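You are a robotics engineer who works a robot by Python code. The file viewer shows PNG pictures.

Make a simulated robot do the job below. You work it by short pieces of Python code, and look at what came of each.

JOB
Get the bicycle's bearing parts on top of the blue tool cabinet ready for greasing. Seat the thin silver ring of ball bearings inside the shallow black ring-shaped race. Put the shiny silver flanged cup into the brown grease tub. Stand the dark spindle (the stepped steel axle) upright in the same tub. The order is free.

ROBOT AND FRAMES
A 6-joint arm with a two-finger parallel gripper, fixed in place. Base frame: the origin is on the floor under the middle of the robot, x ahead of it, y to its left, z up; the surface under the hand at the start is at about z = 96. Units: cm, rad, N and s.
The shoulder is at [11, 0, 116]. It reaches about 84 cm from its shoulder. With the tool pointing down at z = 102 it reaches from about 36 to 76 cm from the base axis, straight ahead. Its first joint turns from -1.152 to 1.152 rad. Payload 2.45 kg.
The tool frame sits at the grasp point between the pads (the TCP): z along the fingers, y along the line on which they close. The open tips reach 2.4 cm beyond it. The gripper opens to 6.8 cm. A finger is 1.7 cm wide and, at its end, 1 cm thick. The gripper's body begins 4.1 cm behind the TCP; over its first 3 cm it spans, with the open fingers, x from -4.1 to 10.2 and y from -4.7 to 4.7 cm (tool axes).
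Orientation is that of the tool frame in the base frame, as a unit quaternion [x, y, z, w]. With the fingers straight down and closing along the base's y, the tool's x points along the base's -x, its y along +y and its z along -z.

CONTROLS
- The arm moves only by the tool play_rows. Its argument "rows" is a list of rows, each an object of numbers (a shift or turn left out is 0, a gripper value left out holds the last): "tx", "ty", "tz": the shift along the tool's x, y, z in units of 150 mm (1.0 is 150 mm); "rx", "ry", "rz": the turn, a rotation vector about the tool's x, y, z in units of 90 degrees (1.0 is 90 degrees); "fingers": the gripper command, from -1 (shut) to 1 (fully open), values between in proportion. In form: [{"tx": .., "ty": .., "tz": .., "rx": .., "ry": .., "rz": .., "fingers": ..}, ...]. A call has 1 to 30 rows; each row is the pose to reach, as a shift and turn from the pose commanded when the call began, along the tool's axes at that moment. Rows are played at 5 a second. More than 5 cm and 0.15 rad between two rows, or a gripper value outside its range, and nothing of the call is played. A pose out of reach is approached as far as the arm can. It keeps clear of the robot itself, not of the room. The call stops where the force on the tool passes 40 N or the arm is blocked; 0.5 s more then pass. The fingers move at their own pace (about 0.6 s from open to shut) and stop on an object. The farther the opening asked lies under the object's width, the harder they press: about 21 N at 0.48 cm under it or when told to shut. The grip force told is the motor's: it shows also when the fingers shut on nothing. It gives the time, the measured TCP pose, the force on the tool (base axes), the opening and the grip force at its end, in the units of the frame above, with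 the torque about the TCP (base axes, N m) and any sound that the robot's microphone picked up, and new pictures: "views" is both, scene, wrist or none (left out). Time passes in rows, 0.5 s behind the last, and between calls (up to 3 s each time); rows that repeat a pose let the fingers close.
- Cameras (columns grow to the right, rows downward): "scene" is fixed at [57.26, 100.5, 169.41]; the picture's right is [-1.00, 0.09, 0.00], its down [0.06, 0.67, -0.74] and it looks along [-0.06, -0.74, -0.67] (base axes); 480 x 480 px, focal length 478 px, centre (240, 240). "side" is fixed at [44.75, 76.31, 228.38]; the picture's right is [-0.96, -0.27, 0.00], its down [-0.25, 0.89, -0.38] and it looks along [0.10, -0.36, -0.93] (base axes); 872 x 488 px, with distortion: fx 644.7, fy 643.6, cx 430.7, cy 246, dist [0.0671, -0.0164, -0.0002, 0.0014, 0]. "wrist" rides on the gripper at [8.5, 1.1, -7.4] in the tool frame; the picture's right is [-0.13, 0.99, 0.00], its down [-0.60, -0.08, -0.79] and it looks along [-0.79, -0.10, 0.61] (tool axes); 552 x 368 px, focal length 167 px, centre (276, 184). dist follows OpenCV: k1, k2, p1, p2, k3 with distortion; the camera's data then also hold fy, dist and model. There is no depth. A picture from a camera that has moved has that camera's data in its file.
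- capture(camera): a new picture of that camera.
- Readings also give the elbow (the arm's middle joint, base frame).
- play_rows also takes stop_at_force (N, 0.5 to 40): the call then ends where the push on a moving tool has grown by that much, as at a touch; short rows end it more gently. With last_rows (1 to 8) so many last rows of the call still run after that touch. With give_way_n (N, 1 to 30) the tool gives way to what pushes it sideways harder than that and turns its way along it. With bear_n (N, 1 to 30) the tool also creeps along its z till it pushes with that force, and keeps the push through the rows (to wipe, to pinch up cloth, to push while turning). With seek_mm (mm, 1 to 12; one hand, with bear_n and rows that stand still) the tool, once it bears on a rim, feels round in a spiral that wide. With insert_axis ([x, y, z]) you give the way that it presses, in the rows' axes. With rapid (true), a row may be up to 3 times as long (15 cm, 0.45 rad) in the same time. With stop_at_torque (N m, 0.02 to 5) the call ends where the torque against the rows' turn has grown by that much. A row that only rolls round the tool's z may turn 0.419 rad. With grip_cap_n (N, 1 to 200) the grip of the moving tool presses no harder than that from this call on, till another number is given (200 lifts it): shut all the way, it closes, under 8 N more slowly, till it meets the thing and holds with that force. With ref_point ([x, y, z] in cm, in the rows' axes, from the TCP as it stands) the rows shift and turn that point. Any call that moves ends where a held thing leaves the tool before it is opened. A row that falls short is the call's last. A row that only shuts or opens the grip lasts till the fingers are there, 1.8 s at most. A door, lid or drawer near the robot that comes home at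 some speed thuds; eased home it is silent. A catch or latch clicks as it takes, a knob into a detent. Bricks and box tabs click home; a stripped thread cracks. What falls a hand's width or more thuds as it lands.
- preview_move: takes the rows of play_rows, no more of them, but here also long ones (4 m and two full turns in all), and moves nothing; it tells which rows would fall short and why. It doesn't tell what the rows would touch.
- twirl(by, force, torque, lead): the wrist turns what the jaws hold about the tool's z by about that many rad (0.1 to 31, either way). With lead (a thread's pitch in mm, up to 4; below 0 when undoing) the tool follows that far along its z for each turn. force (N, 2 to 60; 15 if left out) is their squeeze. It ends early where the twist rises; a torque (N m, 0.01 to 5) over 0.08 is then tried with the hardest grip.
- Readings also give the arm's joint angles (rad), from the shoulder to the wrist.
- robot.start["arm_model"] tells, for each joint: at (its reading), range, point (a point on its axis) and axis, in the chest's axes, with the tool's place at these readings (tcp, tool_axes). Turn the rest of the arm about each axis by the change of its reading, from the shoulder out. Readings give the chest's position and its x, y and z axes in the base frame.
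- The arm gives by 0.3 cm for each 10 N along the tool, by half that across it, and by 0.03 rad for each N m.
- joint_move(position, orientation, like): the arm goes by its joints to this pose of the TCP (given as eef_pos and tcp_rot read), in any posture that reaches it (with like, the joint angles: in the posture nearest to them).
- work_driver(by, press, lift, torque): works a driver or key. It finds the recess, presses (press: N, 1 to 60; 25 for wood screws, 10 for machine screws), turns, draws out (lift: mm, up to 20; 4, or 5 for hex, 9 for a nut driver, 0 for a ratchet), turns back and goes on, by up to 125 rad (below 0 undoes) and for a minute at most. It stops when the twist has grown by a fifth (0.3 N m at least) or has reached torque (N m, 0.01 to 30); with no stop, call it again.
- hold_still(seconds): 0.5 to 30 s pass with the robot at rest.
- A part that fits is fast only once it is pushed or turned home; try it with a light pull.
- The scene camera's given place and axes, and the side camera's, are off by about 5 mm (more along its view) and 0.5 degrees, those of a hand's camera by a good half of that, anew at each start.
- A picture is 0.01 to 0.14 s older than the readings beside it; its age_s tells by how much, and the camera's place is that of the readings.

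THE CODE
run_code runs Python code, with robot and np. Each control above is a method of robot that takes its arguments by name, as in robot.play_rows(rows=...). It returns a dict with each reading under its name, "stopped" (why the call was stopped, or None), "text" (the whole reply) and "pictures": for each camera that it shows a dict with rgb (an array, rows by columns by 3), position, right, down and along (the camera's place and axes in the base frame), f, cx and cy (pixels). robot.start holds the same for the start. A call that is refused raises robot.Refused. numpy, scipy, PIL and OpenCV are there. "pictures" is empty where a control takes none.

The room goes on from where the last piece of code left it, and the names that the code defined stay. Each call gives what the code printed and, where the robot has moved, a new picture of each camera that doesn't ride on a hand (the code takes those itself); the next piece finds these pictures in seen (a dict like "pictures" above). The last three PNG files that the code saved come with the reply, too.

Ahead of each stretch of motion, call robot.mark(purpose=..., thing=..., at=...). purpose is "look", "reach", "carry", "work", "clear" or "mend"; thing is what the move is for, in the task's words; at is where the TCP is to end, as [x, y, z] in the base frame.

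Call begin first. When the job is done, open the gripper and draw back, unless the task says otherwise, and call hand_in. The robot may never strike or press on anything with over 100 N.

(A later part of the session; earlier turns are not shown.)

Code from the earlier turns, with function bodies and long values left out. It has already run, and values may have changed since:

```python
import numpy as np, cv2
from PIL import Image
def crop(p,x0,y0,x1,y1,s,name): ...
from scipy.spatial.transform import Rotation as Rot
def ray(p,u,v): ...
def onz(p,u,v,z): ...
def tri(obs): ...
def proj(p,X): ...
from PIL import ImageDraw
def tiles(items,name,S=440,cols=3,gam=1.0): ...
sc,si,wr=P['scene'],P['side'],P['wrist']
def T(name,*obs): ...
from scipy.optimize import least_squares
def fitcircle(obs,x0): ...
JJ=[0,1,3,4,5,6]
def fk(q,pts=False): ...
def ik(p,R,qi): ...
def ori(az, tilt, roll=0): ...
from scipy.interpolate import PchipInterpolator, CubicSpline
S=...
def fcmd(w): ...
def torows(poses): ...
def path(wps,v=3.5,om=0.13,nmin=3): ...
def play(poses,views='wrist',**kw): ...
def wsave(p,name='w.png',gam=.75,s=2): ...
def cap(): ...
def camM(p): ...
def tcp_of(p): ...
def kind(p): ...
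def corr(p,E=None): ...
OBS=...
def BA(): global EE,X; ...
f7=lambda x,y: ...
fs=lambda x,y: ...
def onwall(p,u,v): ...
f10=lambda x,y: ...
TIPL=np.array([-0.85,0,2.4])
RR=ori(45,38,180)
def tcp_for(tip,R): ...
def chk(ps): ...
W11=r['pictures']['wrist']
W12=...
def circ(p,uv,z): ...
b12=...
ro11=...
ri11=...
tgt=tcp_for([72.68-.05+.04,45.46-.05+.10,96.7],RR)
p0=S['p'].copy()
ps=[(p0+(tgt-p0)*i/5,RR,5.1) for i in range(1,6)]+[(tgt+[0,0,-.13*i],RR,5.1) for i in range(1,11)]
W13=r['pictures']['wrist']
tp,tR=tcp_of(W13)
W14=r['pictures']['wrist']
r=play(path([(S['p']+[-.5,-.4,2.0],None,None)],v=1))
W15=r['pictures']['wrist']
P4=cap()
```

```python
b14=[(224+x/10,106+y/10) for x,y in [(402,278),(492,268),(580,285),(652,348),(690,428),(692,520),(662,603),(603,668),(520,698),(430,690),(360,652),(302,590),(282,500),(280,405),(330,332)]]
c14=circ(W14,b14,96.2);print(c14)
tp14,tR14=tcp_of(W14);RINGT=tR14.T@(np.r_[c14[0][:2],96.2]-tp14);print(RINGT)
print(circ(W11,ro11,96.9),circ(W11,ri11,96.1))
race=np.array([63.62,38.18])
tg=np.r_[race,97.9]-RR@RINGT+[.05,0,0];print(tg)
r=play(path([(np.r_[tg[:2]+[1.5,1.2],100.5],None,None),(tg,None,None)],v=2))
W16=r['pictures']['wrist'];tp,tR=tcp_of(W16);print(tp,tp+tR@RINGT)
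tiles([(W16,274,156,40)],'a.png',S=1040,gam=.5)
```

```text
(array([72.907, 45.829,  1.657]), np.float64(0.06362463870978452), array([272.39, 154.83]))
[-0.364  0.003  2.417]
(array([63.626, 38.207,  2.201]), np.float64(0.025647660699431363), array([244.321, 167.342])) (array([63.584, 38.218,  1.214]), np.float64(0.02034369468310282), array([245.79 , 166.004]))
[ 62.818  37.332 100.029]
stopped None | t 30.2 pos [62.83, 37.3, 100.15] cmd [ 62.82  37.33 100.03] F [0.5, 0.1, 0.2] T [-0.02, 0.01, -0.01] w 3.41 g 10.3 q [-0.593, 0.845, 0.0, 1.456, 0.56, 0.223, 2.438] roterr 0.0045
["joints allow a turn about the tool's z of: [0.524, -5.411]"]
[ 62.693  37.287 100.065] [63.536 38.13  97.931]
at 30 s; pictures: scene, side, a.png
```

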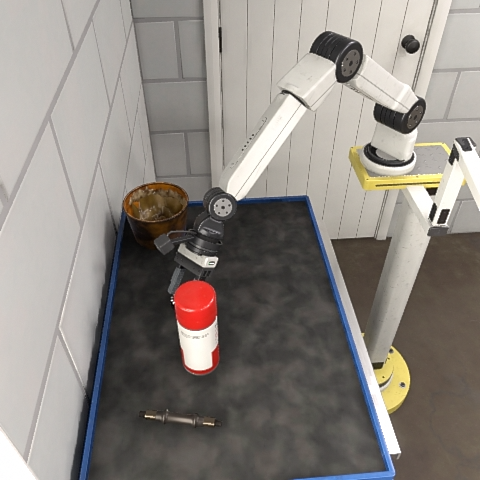

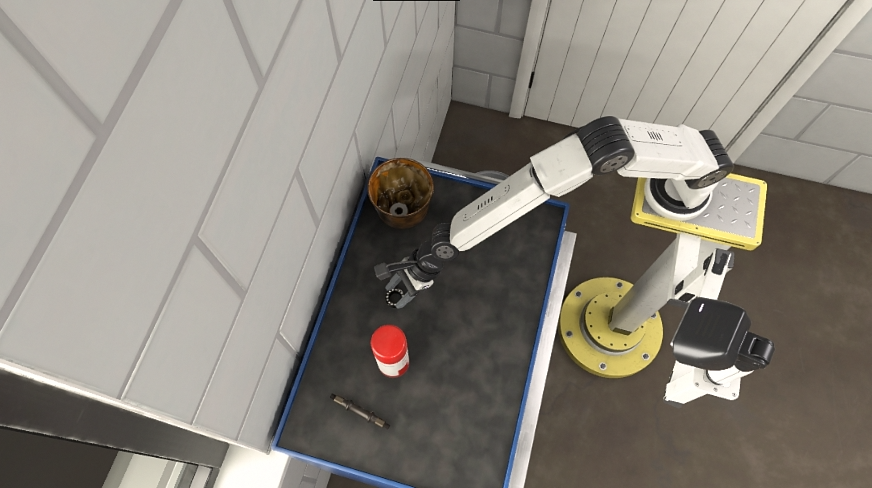

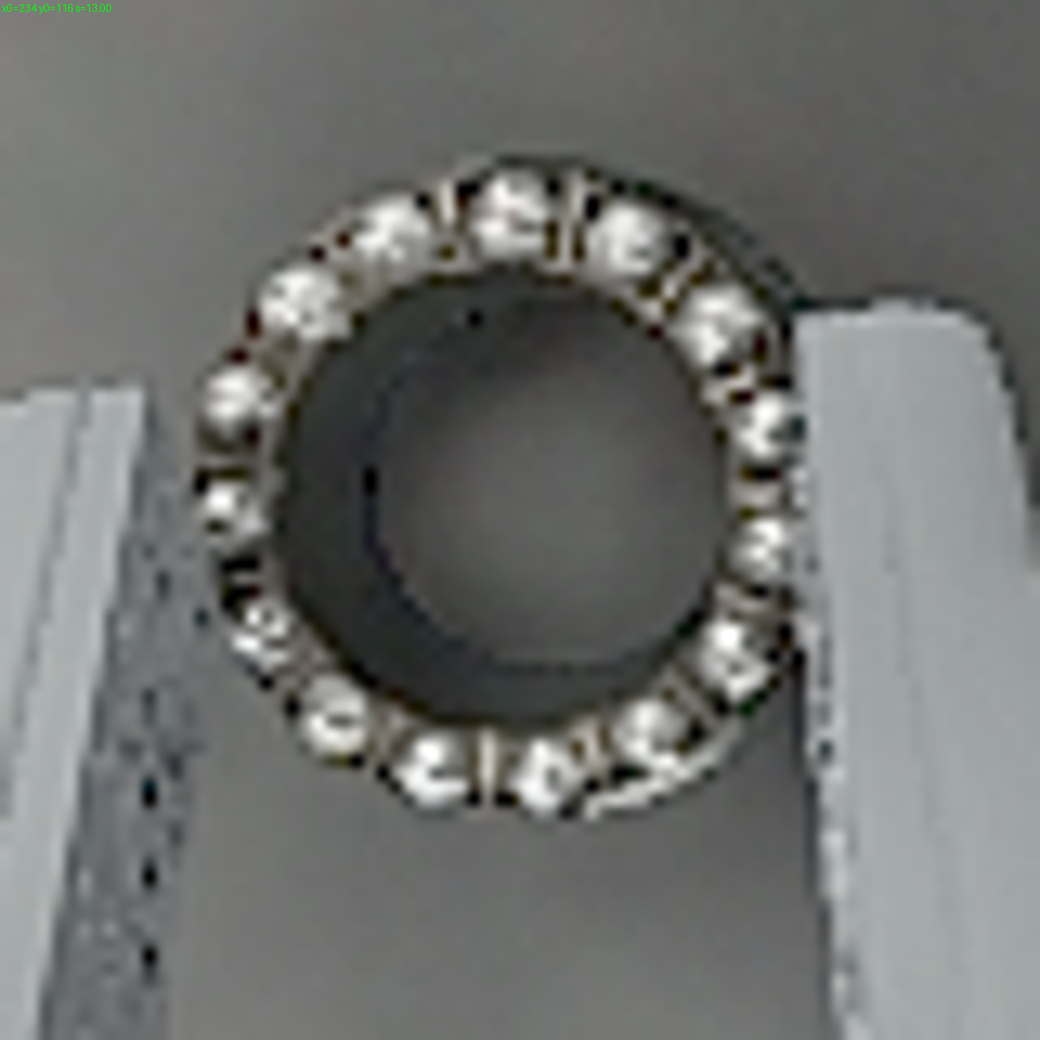

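```python
f=lambda L:[(234+x/13,116+y/13) for x,y in L]
ro16=f([(500,157),(560,156),(630,170),(700,203),(760,252),(800,300),(590,818),(650,805),(710,772),(760,725)])
ri16=f([(377,480),(385,420),(415,360),(395,560),(440,622),(500,658),(560,668),(620,660),(680,628)])
bb=f([(395,235),(513,215),(630,240),(722,325),(770,425),(768,548),(733,655),(655,738),(548,775),(433,768),(338,718),(265,637),(232,513),(238,397),(302,303)])
for z in [96.6,96.8,97]:print(z,circ(W16,ro16,z))
print(circ(W16,ri16,96.15));print('ring',circ(W16,bb,97.93))
def overlay(p,circles,u,v,h,name,S_=1040,gam=.5):
    im=Image.fromarray((255*(p['rgb']/255.)**gam).astype(np.uint8)).crop((u-h,v-h,u+h,v+h)).resize((S_,S_),Image.BICUBIC);d=ImageDraw.Draw(im);s=S_/2/h
    for c,rad,col in circles:
        a=np.linspace(0,2*np.pi,48);uv=proj(corr(p),np.array(c)+rad*np.c_[np.cos(a),np.sin(a),0*a])
        for x,y in (uv-[u-h,v-h])*s: d.ellipse((x-2,y-2,x+2,y+2),fill=col)
    im.save(name)
cc=circ(W16,ro16,96.8)[0]
overlay(W16,[(np.r_[cc[:2],96.8],cc[2],'red'),(np.r_[cc[:2],96.15],1.22,'lime')],274,156,40,'a.png',gam=.35)
```

```text
96.6 (array([63.489, 38.037,  2.17 ]), np.float64(0.024975486683494363), array([274.414, 154.624]))
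96.8 (array([63.513, 38.034,  2.14 ]), np.float64(0.02462854662393399), array([274.414, 154.624]))
97 (array([63.537, 38.032,  2.11 ]), np.float64(0.024281606561792124), array([274.414, 154.624]))
(array([63.697, 37.933,  1.268]), np.float64(0.006054288220250115), array([277.265, 153.095]))
ring (array([63.543, 38.124,  1.658]), np.float64(0.045788512716027796), array([272.508, 154.812]))
at 30 s; pictures: a.png
```

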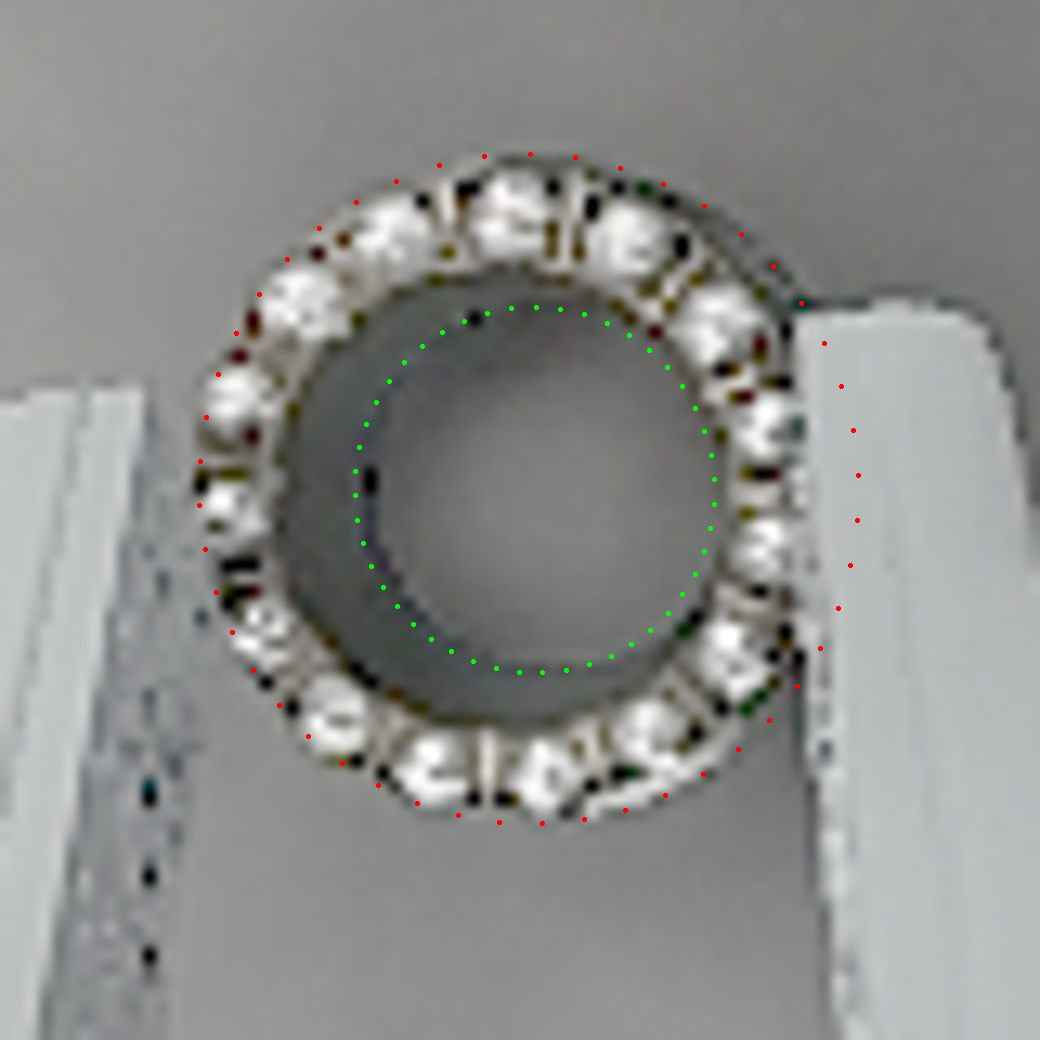

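```python
c=corr(W16)
Qo=np.array([onz(c,u,v,96.8)[:2] for u,v in ro16]);Qi=np.array([onz(c,u,v,96.15)[:2] for u,v in ri16])
s=least_squares(lambda q:np.r_[np.hypot(*(Qo-q[:2]).T)-q[2],np.hypot(*(Qi-q[:2]).T)-q[3],5*(q[2]/q[3]-2.2/1.214)],[63.6,38,2.15,1.2]);print(s.x)
d=s.x[:2]-[63.543,38.124];print(d)
p0=S['p'].copy()
ps=[(p0+np.r_[d*min(1,i/2),-.12*i],RR,S['w']) for i in range(1,12)]
r=play(ps,stop_at_force=2.5)
W17=r['pictures']['wrist'];tp,tR=tcp_of(W17);print(tp,tp+tR@RINGT)
tiles([(W17,274,156,40)],'a.png',S=1040,gam=.4)
```

```text
[63.565 37.968  2.116  1.171]
[ 0.022 -0.156]
stopped stopped in row 8: the force on the tool changed by as much as was asked; the commanded pose now lies on the row's line, as far along as the tool got | t 32.3 pos [62.79, 37.24, 99.51] cmd [62.79 37.24 99.51] F [-0.6, -0.7, 0.2] T [-0.03, 0.01, 0.01] w 3.41 g 10.3 q [-0.59, 0.857, 0.0, 1.452, 0.592, 0.216, 2.405] roterr 0.0
["joints allow a turn about the tool's z of: [0.698, -5.411]", "stopped in row 8: the force on the tool changed by as much as was asked; the commanded pose now lies on the row's line, as far along as the tool got"]
[62.841 37.221 99.485] [63.684 38.066 97.352]
at 32 s; pictures: scene, side, a.png
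```

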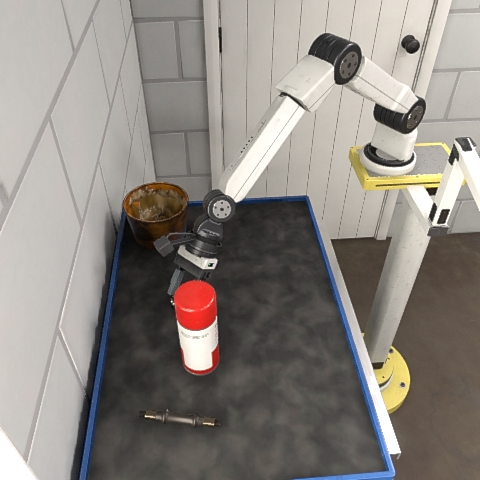

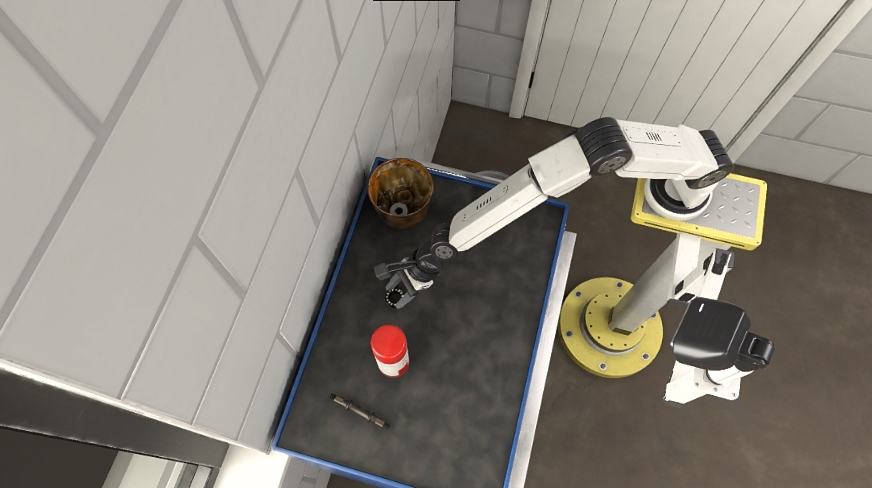

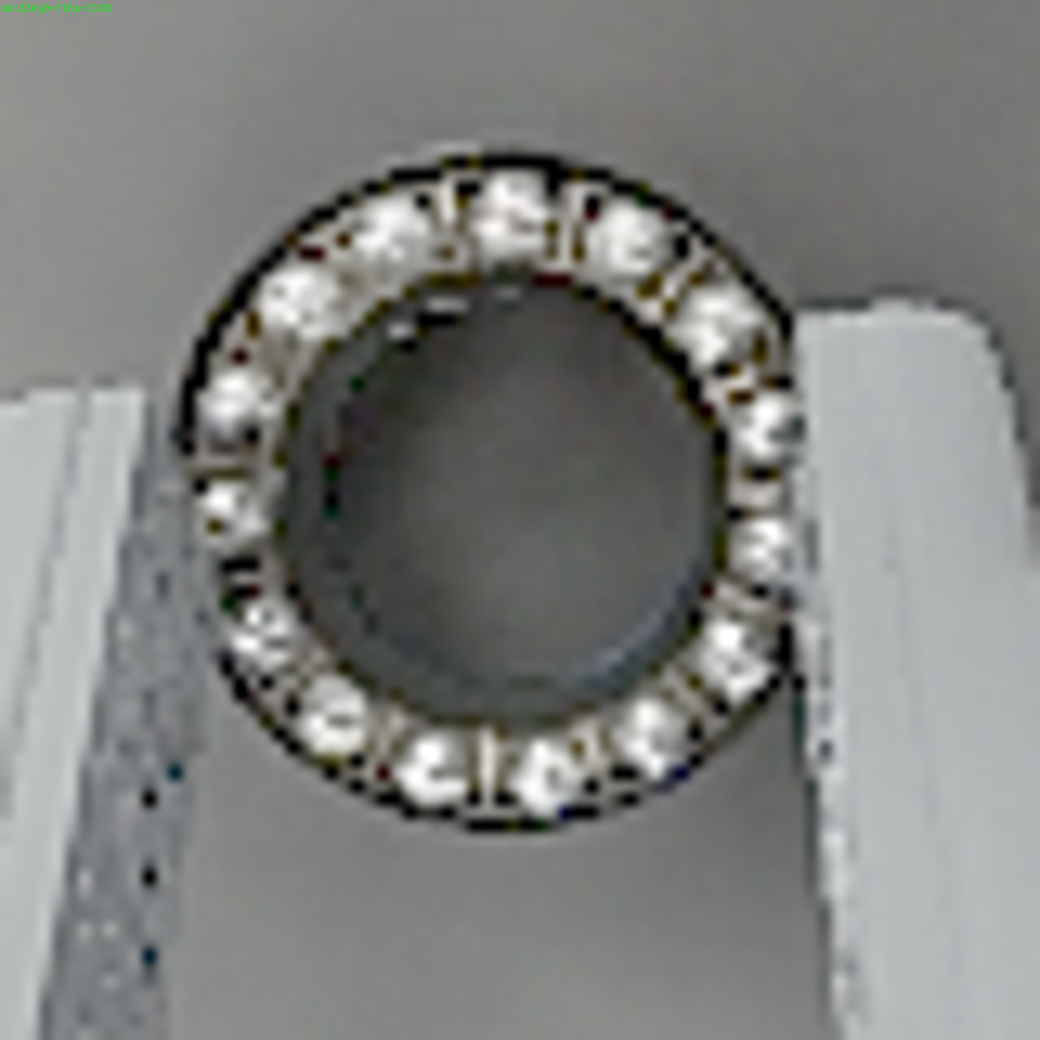

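```python
S['R']=RR;S['p']=np.r_[p0[:2]+d,99.48]
robot.mark(purpose='clear',thing='thin silver ring of ball bearings',at=(S['p']+[-.5,-.5,2]).tolist())
p1=S['p'].copy()
r=play([(p1,RR,3.8),(p1,RR,4.2),(p1,RR,4.6),(p1+[0,0,.3],RR,4.6),(p1+[-.2,-.2,1.1],RR,4.6),(p1+[-.5,-.5,2],RR,4.6)])
W18=r['pictures']['wrist'];tp,tR=tcp_of(W18);print(tp)
P5=cap()
tiles([(W18,274,150,40),(P5['side'],395,298,20)],'a.png',S=680,gam=.45)
```

```text
stopped None | t 33.9 pos [62.42, 36.77, 101.42] cmd [ 62.34  36.68 101.48] F [-0.5, -0.1, -1.0] T [0.01, -0.02, 0.02] w 4.6 g 0.0 q [-0.586, 0.803, 0.0, 1.487, 0.553, 0.234, 2.443] roterr 0.0045
["joints allow a turn about the tool's z of: [0.524, -5.411]"]
[ 62.55   36.718 101.424]
at 34 s; pictures: scene, side, a.png
```

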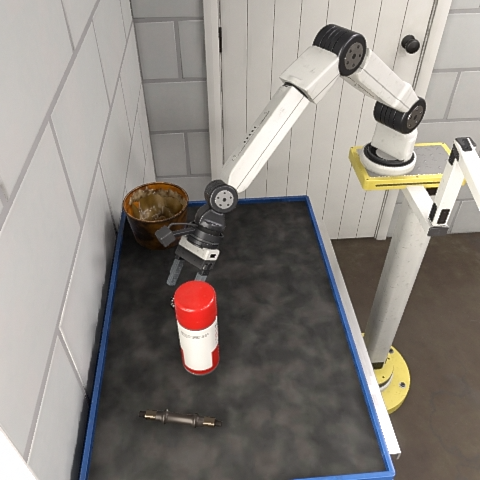

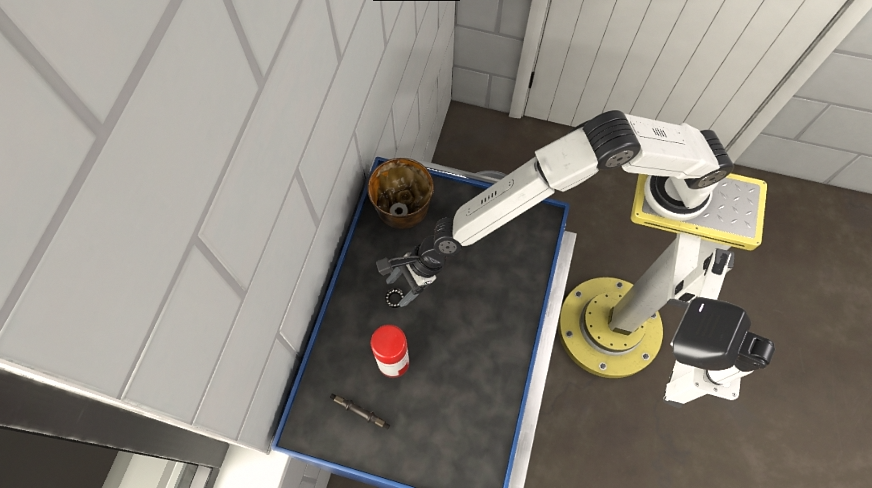

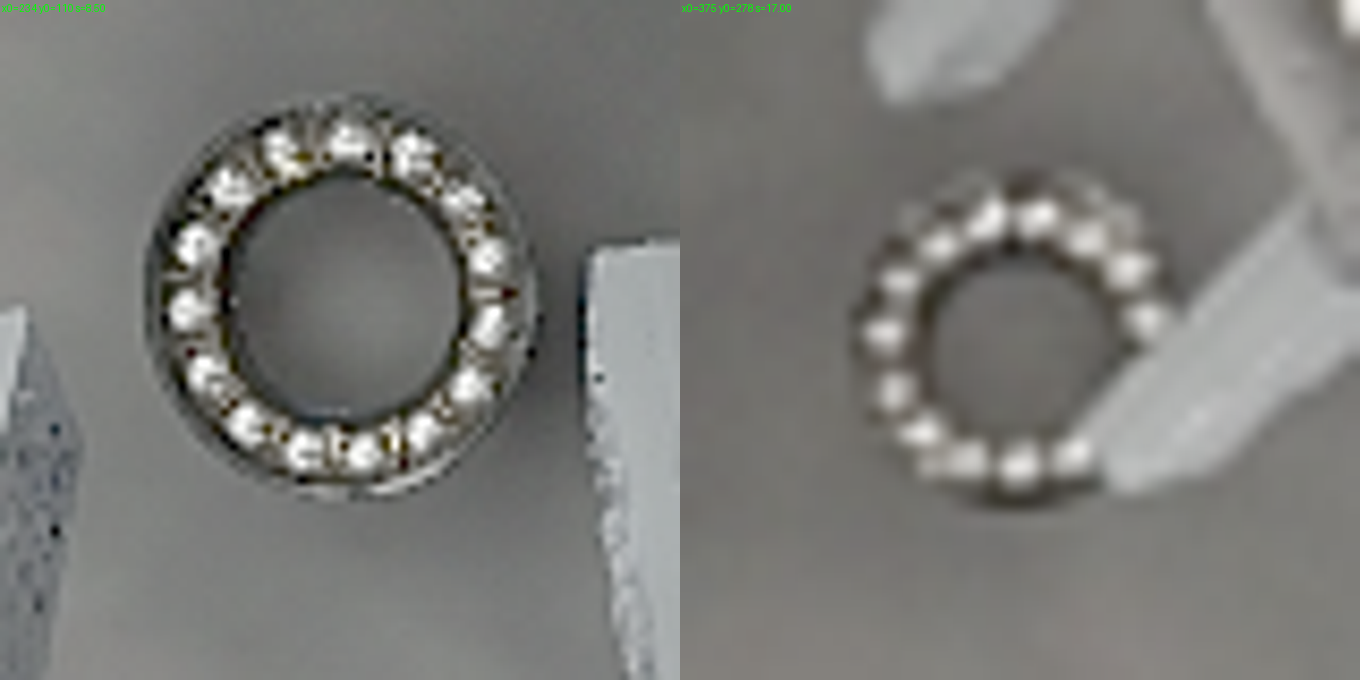

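```python
b18=[(234+x/8.5,110+y/8.5) for x,y in [(285,153),(350,140),(412,155),(462,198),(487,258),(490,323),(470,383),(425,430),(365,452),(303,450),(247,423),(205,373),(190,310),(197,243),(232,187)]]
for z in [96.3,96.6,96.9,97.3]: print(z,circ(W18,b18,z))
f12=lambda x,y:(corr(W12),10+x/5.484,42+y/5.484)
OBS['spfar'].append((W12,10+540/5.484,42+82/5.484))
BA()
for n in ['spfar','spnear']:
    print(n,[onz(corr(p),u,v,97.05) for p,u,v in OBS[n]])
E_=np.array([57.08,63.95,97.05]);F_=np.array([70.22,61.1,97.05]);ax=(F_-E_)/np.linalg.norm(F_-E_)
def sr(p,u,v):
    o,d=ray(p,u,v);n=np.cross(ax,d);n/=np.linalg.norm(n);t=np.linalg.solve(np.c_[ax,n,-d],o-E_);return t[:2].round(2)
for nm,L in dict(stub=[(465,85),(548,145)],sq=[(435,75),(565,170),(372,163),(505,250)],fl=[(287,212),(490,320)],mid=[(245,330),(390,405)],fl2=[(135,428),(345,500)],sq2=[(88,555),(225,598)],stub2=[(85,605),(172,630)]).items(): print(nm,[sr(*f12(*a)) for a in L])
print([sr(corr(sc),125+x/6,364+y/6) for x,y in [(583,358),(540,352),(472,345),(422,338),(243,315),(186,310),(122,302),(85,298)]])
G=E_+ax*1.9
for az in [24,27,30,33]:
  for tilt in [56,58]:
    R=ori(az,tilt,180);p=tcp_for([G[0],G[1],96.0],R);print(az,tilt,p,ik(p,R,[-1,1.4,0,.5,2,-.6,1]))
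for az in [0,-10,-20,-30,-45]:
    R=ori(az,32,0);p=np.array([70.5,16.3,109])-R@[0,0,1.77];print(az,ik(p,R,[-.3,.6,0,1.2,2.6,-1,-2]))
```

```text
96.3 (array([63.779, 38.049,  1.695]), np.float64(0.03012275826759736), array([273.96 , 145.501]))
96.6 (array([63.804, 38.035,  1.664]), np.float64(0.029559998626791817), array([273.96 , 145.501]))
96.9 (array([63.828, 38.021,  1.632]), np.float64(0.028997238988119678), array([273.96 , 145.501]))
97.3 (array([63.86 , 38.002,  1.59 ]), np.float64(0.02824689280022752), array([273.96 , 145.501]))
[[ 0.111 -0.146  0.686 -0.001 -0.002  0.001]
 [ 0.005 -0.009 -0.057  0.005 -0.001  0.004]
 [ 0.301 -0.063  0.068  0.002  0.002  0.001]]
cup0 [41.2   15.279 97.353] [0.3 0.1 0.5 0.1]
ring [72.701 45.46  96.422] [0.5 0.5 0.5 0.5 0.3 0.7 0.5]
race [63.604 38.1   96.706] [0.3 0.4 0.9 0.6]
spfar [70.026 61.046 97.091] [0.6 0.3 0.4]
spnear [56.997 63.947 97.392] [0.3 0.4 0.5]
can [ 59.993  50.977 113.203] [0.3 0.3]
rimc [32.836  7.17  97.156] [0.4 0.1]
corner [32.374  6.065 96.581] [0.1 0.1 0.1]
cup2 [49.039 13.716 97.417] [0.3 0.2 0.1]
0  [ 0.8 -0.5]
1  [1.4 0.9]
2  [-1.5 -0.4]
3  [-1.  -0.1]
4  [ 0.1 -0.3]
5  [-0.1 -0.7]
6  [0.9 0.2]
7  [-0.3  0.4]
spfar [array([70.127, 61.025, 97.05 ]), array([70.081, 61.085, 97.05 ]), array([69.98 , 61.088, 97.05 ])]
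spnear [array([56.993, 63.828, 97.05 ]), array([56.982, 63.859, 97.05 ]), array([57.481, 64.199, 97.05 ])]
stub [array([12.44,  0.5 ]), array([12.43, -0.48])]
sq [array([12.3 ,  0.77]), array([12.26, -0.77]), array([10.52,  0.77]), array([10.47, -0.79])]
fl [array([9.07, 1.14]), array([ 9.2 , -1.14])]
mid [array([6.79, 0.84]), array([ 6.72, -0.84])]
fl2 [array([4.15, 1.16]), array([ 4.45, -1.11])]
sq2 [array([1.16, 0.81]), array([ 1.23, -0.7 ])]
stub2 [array([-0.01,  0.53]), array([ 0.04, -0.43])]
[array([-0.07, -0.12]), array([ 1.08, -0.14]), array([ 2.89, -0.11]), array([ 4.23, -0.13]), array([ 9.06, -0.15]), array([10.6, -0.1]), array([12.35, -0.1 ]), array([13.36, -0.08])]
24 56 [57.553 62.931 98.047] (array([-1.044,  1.601,  0.   ,  0.174,  2.273, -0.686,  1.123]), np.float64(0.15225601915230474))
24 58 [57.489 62.903 97.993] (array([-1.048,  1.559,  0.   ,  0.271,  2.164, -0.646,  1.238]), np.float64(2.4773659223750236e-12))
27 56 [57.588 62.86  98.047] (array([-1.034,  1.504,  0.   ,  0.362,  2.214, -0.586,  1.178]), np.float64(3.3692286139442636e-14))
27 58 [57.525 62.828 97.993] (array([-1.037,  1.475,  0.   ,  0.435,  2.093, -0.553,  1.301]), np.float64(4.0016730297192704e-14))
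30 56 [57.625 62.79  98.047] (array([-1.023,  1.449,  0.   ,  0.469,  2.182, -0.506,  1.191]), np.float64(2.0800438535188612e-11))
30 58 [57.564 62.755 97.993] (array([-1.026,  1.43 ,  0.   ,  0.522,  2.055, -0.48 ,  1.319]), np.float64(1.4489098387715743e-12))
33 56 [57.667 62.722 98.047] (array([-1.011,  1.413,  0.   ,  0.539,  2.171, -0.438,  1.178]), np.float64(2.2241115903861672e-14))
33 58 [57.608 62.684 97.993] (array([-1.014,  1.399,  0.   ,  0.585,  2.029, -0.413,  1.32 ]), np.float64(3.268101811172267e-14))
0 (array([-0.321,  0.615,  0.   ,  1.478,  2.809, -0.538, -2.578]), np.float64(1.0332592272781552e-14))
-10 (array([-0.353,  0.637,  0.   ,  1.442,  2.667, -0.623, -2.287]), np.float64(2.3908913444073292e-14))
-20 (array([-0.38 ,  0.669,  0.   ,  1.387,  2.584, -0.73 , -2.058]), np.float64(1.951462469934863e-14))
-30 (array([-0.403,  0.711,  0.   ,  1.316,  2.543, -0.851, -1.873]), np.float64(1.7760839177082122e-14))
-45 (array([-0.426,  0.79 ,  0.   ,  1.179,  2.531, -1.047, -1.651]), np.float64(2.2356102973007996e-13))
at 34 s; pictures: none, as the robot has not moved
```

```python
def box(x,y,z,n=5): return np.array(np.meshgrid(np.linspace(*x,n),np.linspace(*y,n),np.linspace(*z,n))).reshape(3,-1).T
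GP=np.r_[box((-.85,.85),(-4,4),(-4.1,2.4)),box((-4.1,3),(-4.7,4.7),(-9,-4.1)),box((-4,4),(-4,4),(-21,-9)),box((7,11),(-.5,2.7),(-10,-6))]
def clear(q,extra=None):
    p,R=fk(q);Q=(GP if extra is None else np.r_[GP,extra])@R.T+p;J=fk(q,True)
    def cyl(Q,c,r,top):
        dr=np.hypot(Q[:,0]-c[0],Q[:,1]-c[1])-r;dz=Q[:,2]-top
        return np.where((dr>0)&(dz>0),np.hypot(dr,dz),np.maximum(dr,dz)).min()
    arm=np.linspace(J[2],J[4],20)
    return [cyl(Q,(60,51),3.4,113.3),cyl(arm,(60,51),3.4,113.3)-4,cyl(Q,(68.5,16.2),7.2,105.3),Q[:,2].min()-95.9,79.5-Q[:,0].max()]
def posik(p,wq,qi):
    def full(x): return np.r_[x[0],x[1],0,x[2],wq]
    s=least_squares(lambda x:fk(full(x))[0]-p,np.array(qi)[[0,1,3]],bounds=([-1.117,-.3,.2],[1.117,2.7,2.56]));return full(s.x),np.linalg.norm(s.fun)
def ease(n):
    wv=np.minimum(np.minimum(np.arange(1,n+1),np.arange(n,0,-1))/3,1);return np.cumsum(wv)/wv.sum()
RS=ori(25,57,180);pre=tcp_for([58.6,63.35,99.3],RS)
qA,_=ik(S['p'],S['R'],S['q']);qD,e=ik(pre,RS,[-1,1.4,0,.5,2,-.6,1]);print(qA,qD,e)
WP=np.array([S['p'],[56,37.5,104],[50,44.5,105],[49.5,54,105],[53,60.8,103.5],pre])
t=np.r_[0,np.cumsum(np.linalg.norm(np.diff(WP,axis=0),axis=1))];t/=t[-1];fp=CubicSpline(t,WP,bc_type='natural')
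ps=[];q=qA;Rp=S['R']
for s_ in ease(18):
    q,e=posik(fp(s_),qA[4:]+(qD[4:]-qA[4:])*s_,q);p,R=fk(q);ps.append((p,R,4.6+s_*1.4))
    print(p.round(1),q[JJ].round(2),round(e,2),np.round(clear(q),1),round(Rot.from_matrix(Rp.T@R).magnitude(),2),R[:,2].round(2));Rp=R
print(robot.preview_move(rows=torows(ps))['text'])
```

```text
[-0.588  0.799  0.     1.493  0.559  0.23   2.438] [-1.046  1.396  0.     0.482  2.146 -0.609  1.266] 2.9728906306352124e-14
[ 61.6  36.7 101.8] [-0.6   0.78  1.53  0.59  0.21  2.41] 0.0 [ 6.6 15.7  7.6  3.5 12.5] 0.01 [ 0.44  0.44 -0.78]
[ 60.   36.7 102.5] [-0.61  0.73  1.6   0.66  0.18  2.36] 0.0 [ 6.6 16.4  8.6  4.2 14.1] 0.01 [ 0.45  0.45 -0.78]
[ 57.8  36.9 103.4] [-0.64  0.67  1.68  0.76  0.12  2.29] 0.0 [ 6.9 17.3 10.4  5.1 16.5] 0.02 [ 0.46  0.45 -0.76]
[ 55.7  37.6 104.1] [-0.68  0.62  1.75  0.86  0.07  2.22] 0.0 [ 7.1 18.  12.4  5.8 18.9] 0.02 [ 0.48  0.46 -0.75]
[ 53.8  39.  104.5] [-0.74  0.6   1.79  0.96  0.02  2.15] 0.0 [ 6.9 18.2 14.7  6.2 21.1] 0.03 [ 0.49  0.47 -0.73]
[ 52.1  40.8 104.8] [-0.79  0.59  1.8   1.05 -0.03  2.07] 0.0 [ 6.7 18.2 17.1  6.5 23. ] 0.03 [ 0.51  0.47 -0.72]
[ 50.7  42.9 104.9] [-0.85  0.6   1.78  1.15 -0.08  2.  ] 0.0 [ 6.6 17.9 19.5  6.6 24.3] 0.03 [ 0.53  0.48 -0.7 ]
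[ 49.8  45.2 105. ] [-0.9   0.63  1.75  1.25 -0.14  1.93] 0.0 [ 5.7 17.5 21.9  6.6 25.2] 0.03 [ 0.55  0.48 -0.68]
[ 49.2  47.6 105.1] [-0.95  0.66  1.69  1.35 -0.19  1.85] 0.0 [ 4.4 17.  24.1  6.6 25.8] 0.03 [ 0.57  0.48 -0.66]
[ 49.   50.  105.1] [-0.99  0.71  1.61  1.45 -0.24  1.78] 0.0 [ 3.5 16.4 26.2  6.7 26. ] 0.03 [ 0.6   0.48 -0.65]
[ 49.2  52.4 105.1] [-1.02  0.77  1.52  1.55 -0.29  1.71] 0.0 [ 2.9 15.7 28.2  6.6 25.8] 0.04 [ 0.63  0.47 -0.63]
[ 49.7  54.9 104.9] [-1.05  0.84  1.4   1.65 -0.35  1.63] 0.0 [ 2.9 15.  30.1  6.5 25.3] 0.04 [ 0.65  0.45 -0.61]
[ 50.5  57.2 104.6] [-1.07  0.93  1.26  1.75 -0.4   1.56] 0.0 [ 3.4 14.2 31.9  6.2 24.6] 0.04 [ 0.68  0.44 -0.59]
[ 51.7  59.3 104.1] [-1.07  1.02  1.11  1.85 -0.45  1.49] 0.0 [ 4.1 13.4 33.4  5.8 23.5] 0.05 [ 0.7   0.42 -0.58]
[ 53.2  61.  103.4] [-1.07  1.13  0.93  1.95 -0.5   1.41] 0.0 [ 4.5 12.5 34.4  5.2 22.1] 0.06 [ 0.72  0.39 -0.57]
[ 55.1  62.  102.4] [-1.06  1.24  0.73  2.05 -0.56  1.34] 0.0 [ 4.2 11.2 34.9  4.3 20.3] 0.06 [ 0.74  0.37 -0.56]
[ 56.5  62.5 101.7] [-1.05  1.34  0.58  2.11 -0.59  1.29] 0.0 [ 3.8 10.2 35.   3.7 19. ] 0.05 [ 0.75  0.36 -0.55]
[ 57.2  62.7 101.3] [-1.05  1.4   0.48  2.15 -0.61  1.27] 0.0 [ 3.7  9.7 35.   3.4 18.4] 0.03 [ 0.76  0.35 -0.54]
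every row is in reach
at 34 s; pictures: scene, side
```

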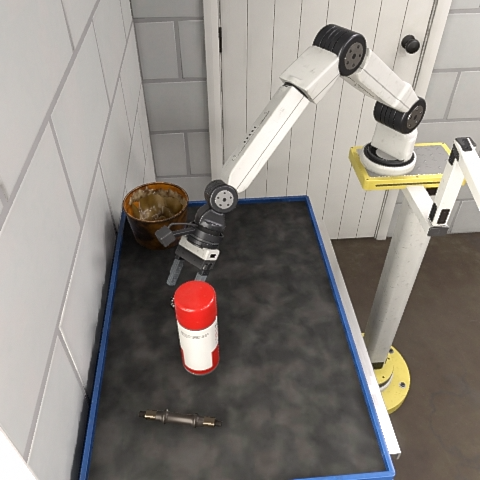

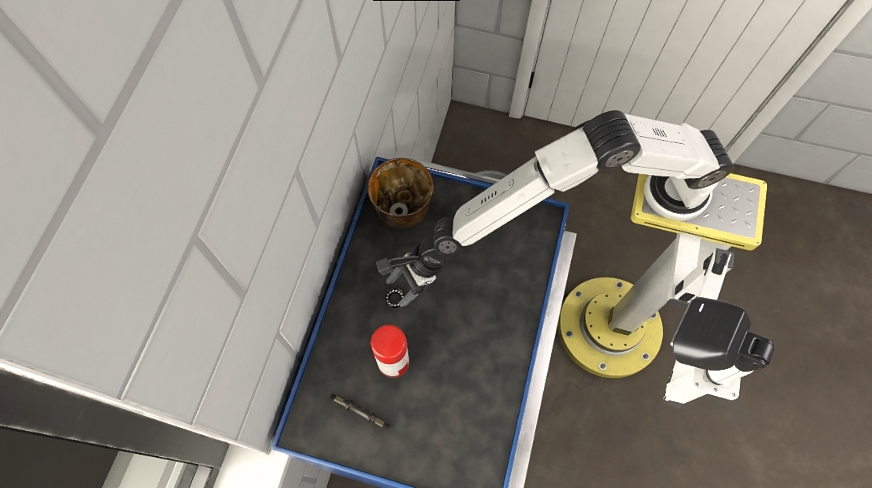

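```python
robot.mark(purpose='reach',thing='dark spindle',at=[57.4,62.9,98.0])
ps=[(p,R,min(w,5.6)) for p,R,w in ps]
r=play(ps)
W19=r['pictures']['wrist'];tp,tR=tcp_of(W19);print(tp,tp+tR@TIPL);wsave(W19)
tiles([(W19,290,130,80)],'a.png',S=1120,gam=.55)
```

```text
stopped None | t 37.9 pos [57.04, 62.67, 101.39] cmd [ 57.2   62.69 101.32] F [0.2, -0.2, -0.3] T [0.02, -0.02, 0.01] w 5.59 g 0.0 q [-1.045, 1.389, 0.0, 0.497, 2.136, -0.604, 1.278] roterr 0.0028
["joints allow a turn about the tool's z of: [1.745, -4.189]"]
[ 57.093  62.706 101.372] [58.496 63.364 99.351]
at 38 s; pictures: scene, side, w.png, a.png
```

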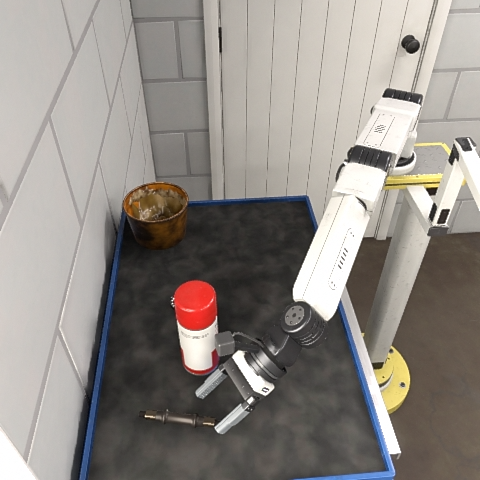

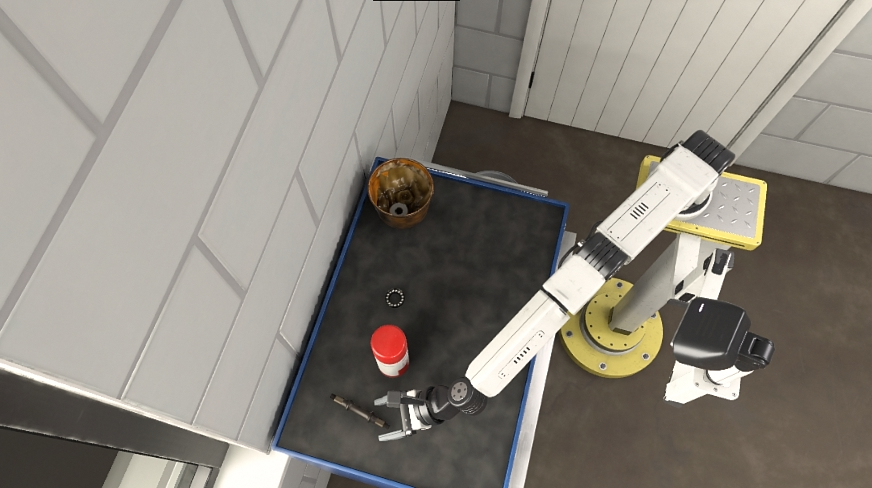

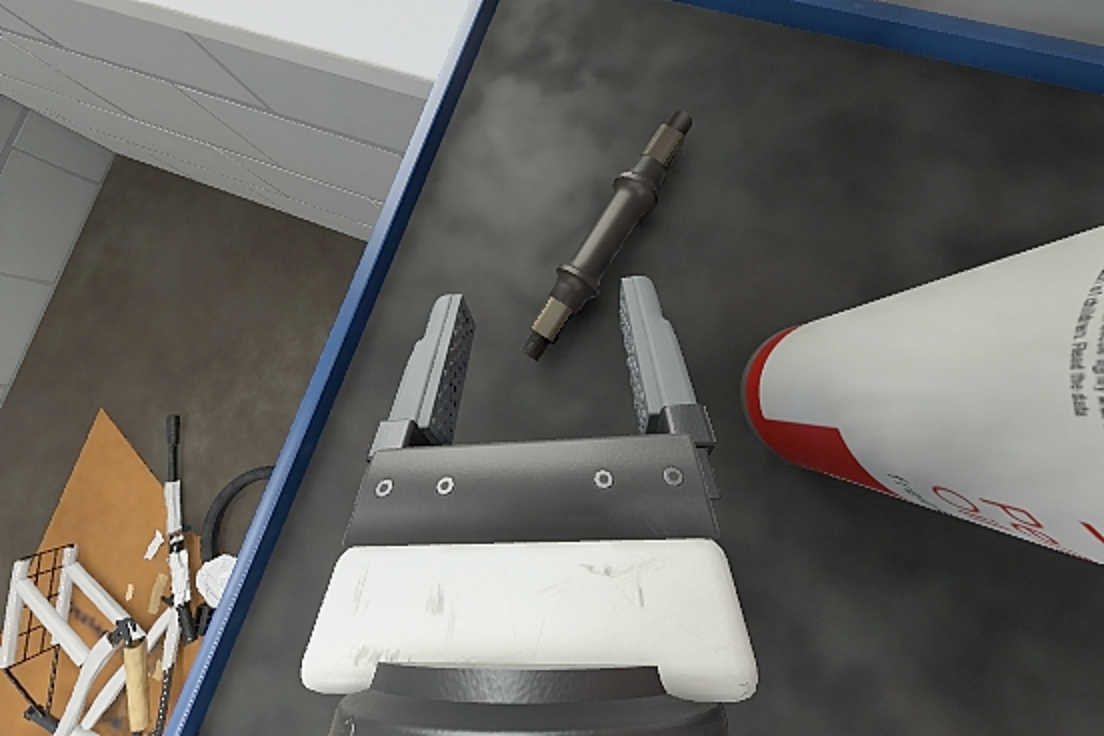

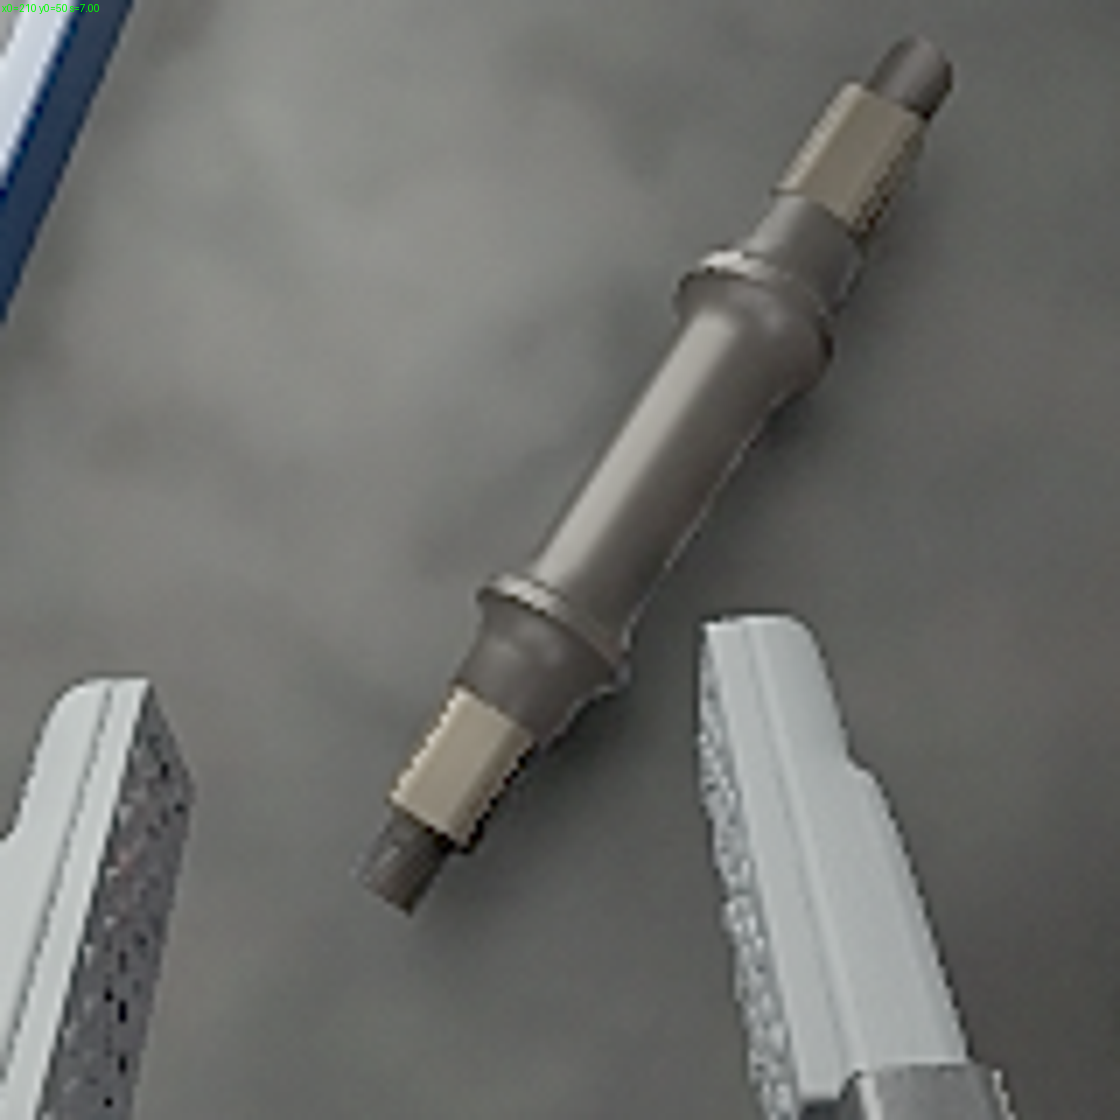

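```python
c=corr(W19);g19=lambda x,y:onz(c,210+x/7,50+y/7,97.05)
En=g19(383,893);Fn=g19(922,62);f1=(g19(478,596)+g19(630,675))/2;f2=(g19(677,287)+g19(832,350))/2
print(En,Fn,f1,f2,np.linalg.norm(Fn-En),g19(468,765))
ax=(Fn-En)/np.linalg.norm(Fn-En);G=En+ax*1.95;print(G,np.degrees(np.arctan2(ax[1],ax[0])))
tg=tcp_for([G[0],G[1],96.08],RS);print(ik(tg,RS,S['q']))
ps=path([(tg,RS,5.4)],v=.6)
pv=robot.preview_move(rows=torows(ps))['text'];print(pv)
if 'every row' in pv:
    r=play(ps,stop_at_force=4)
    W20=r['pictures']['wrist'];tp,tR=tcp_of(W20);print(tp,tp+tR@TIPL)
    tiles([(W20,290,120,90)],'a.png',S=1080,gam=.55)
```

```text
[57.024 63.967 97.05 ] [70.039 61.135 97.05 ] [61.062 63.053 97.05 ] [66.005 62.037 97.05 ] 13.319909682776917 [59.029 63.507 97.05 ]
[58.929 63.552 97.05 ] -12.273343756308904
(array([-1.043,  1.54 ,  0.   ,  0.298,  2.194, -0.63 ,  1.205]), np.float64(2.857376377579283e-14))
every row is in reach
stopped None | t 40.1 pos [57.44, 62.86, 98.24] cmd [57.52 62.9  98.1 ] F [-0.8, -0.5, -0.3] T [0.0, -0.03, -0.02] w 5.29 g 0.1 q [-1.042, 1.522, 0.0, 0.332, 2.175, -0.616, 1.23] roterr 0.0035
["joints allow a turn about the tool's z of: [1.92, -4.189]"]
[57.506 62.829 98.238] [58.911 63.495 96.221]
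at 40 s; pictures: scene, side, a.png
```

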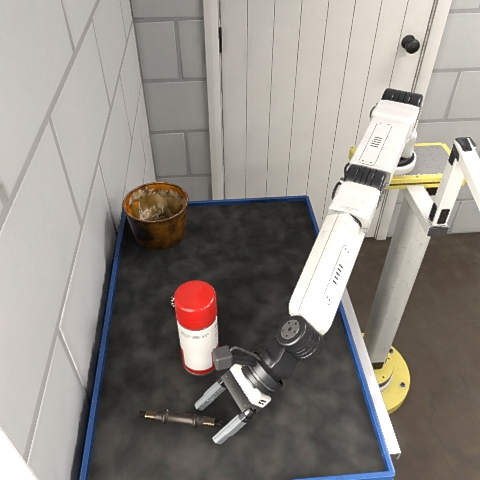

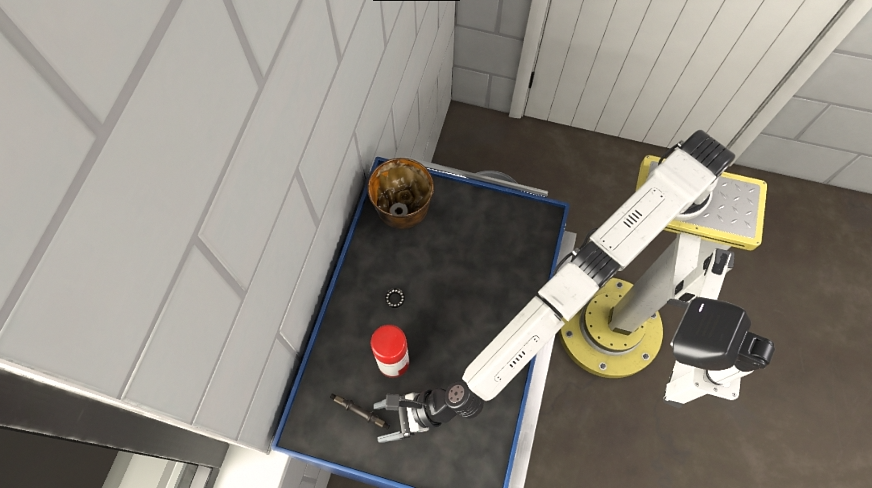

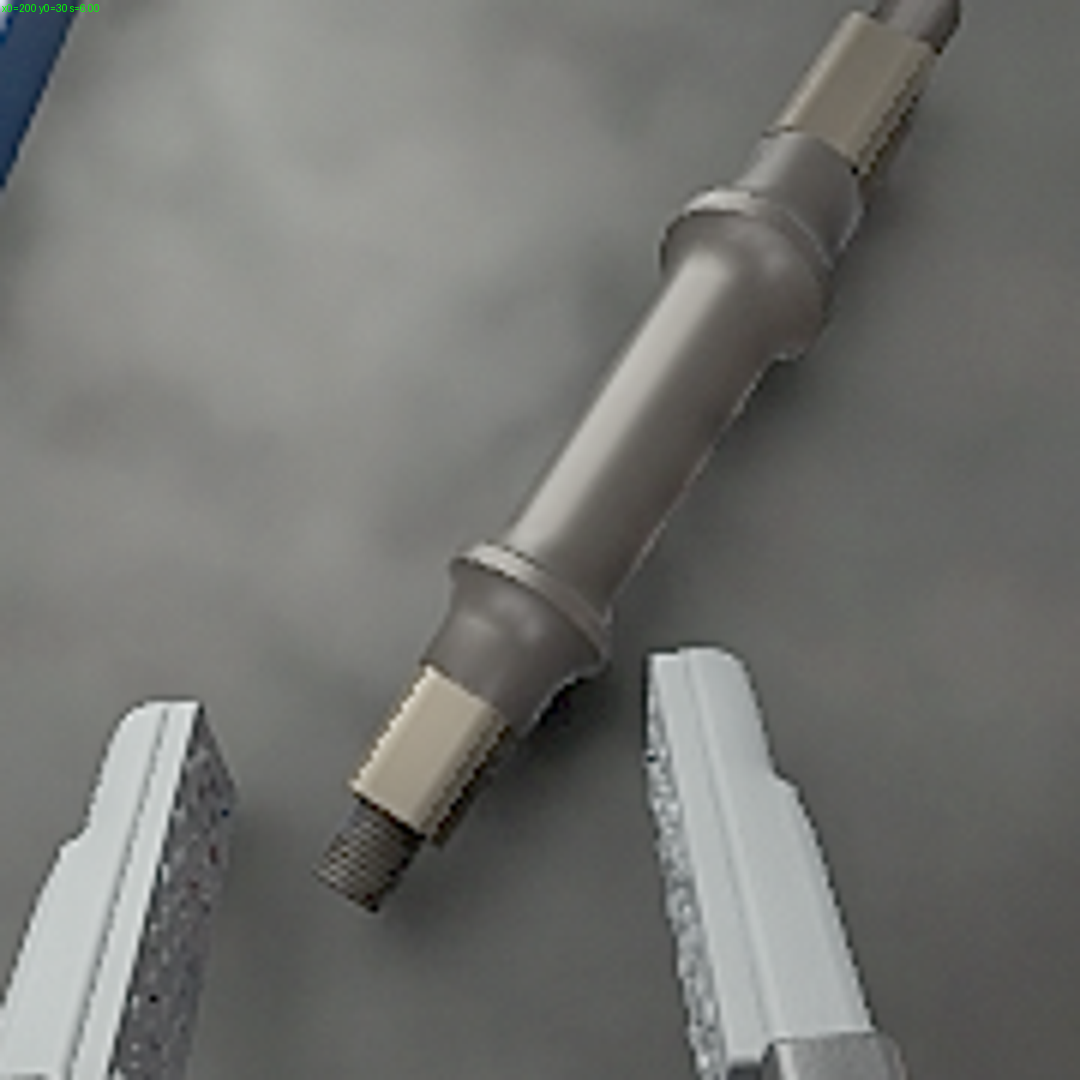

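```python
p0=S['p'].copy()
ws=[4.9,4.5,4.1,3.7,3.3,2.95,2.6,2.25]
ps=[(p0+RS[:,1]*.6*min(1,(i+1)/3)+[0,0,-.15*min(1,(i+1)/3)],RS,w) for i,w in enumerate(ws)]
r=play(ps,grip_cap_n=200)
W21=r['pictures']['wrist'];tp,tR=tcp_of(W21);print(tp,tp+tR@TIPL)
tiles([(W21,280,110,100)],'a.png',S=1100,gam=.55)
```

```text
stopped None | t 42.7 pos [57.66, 62.31, 98.11] cmd [57.78 62.35 97.95] F [0.1, 0.2, 0.5] T [-0.04, 0.0, -0.03] w 2.04 g 0.2 q [-1.035, 1.47, 0.0, 0.438, 2.11, -0.583, 1.306] roterr 0.0025
['mean force: [0.04, -0.13, 0.19]', "joints allow a turn about the tool's z of: [1.745, -4.189]"]
[57.782 62.257 97.977] [59.188 62.92  95.96 ]
at 43 s; pictures: scene, side, a.png
```

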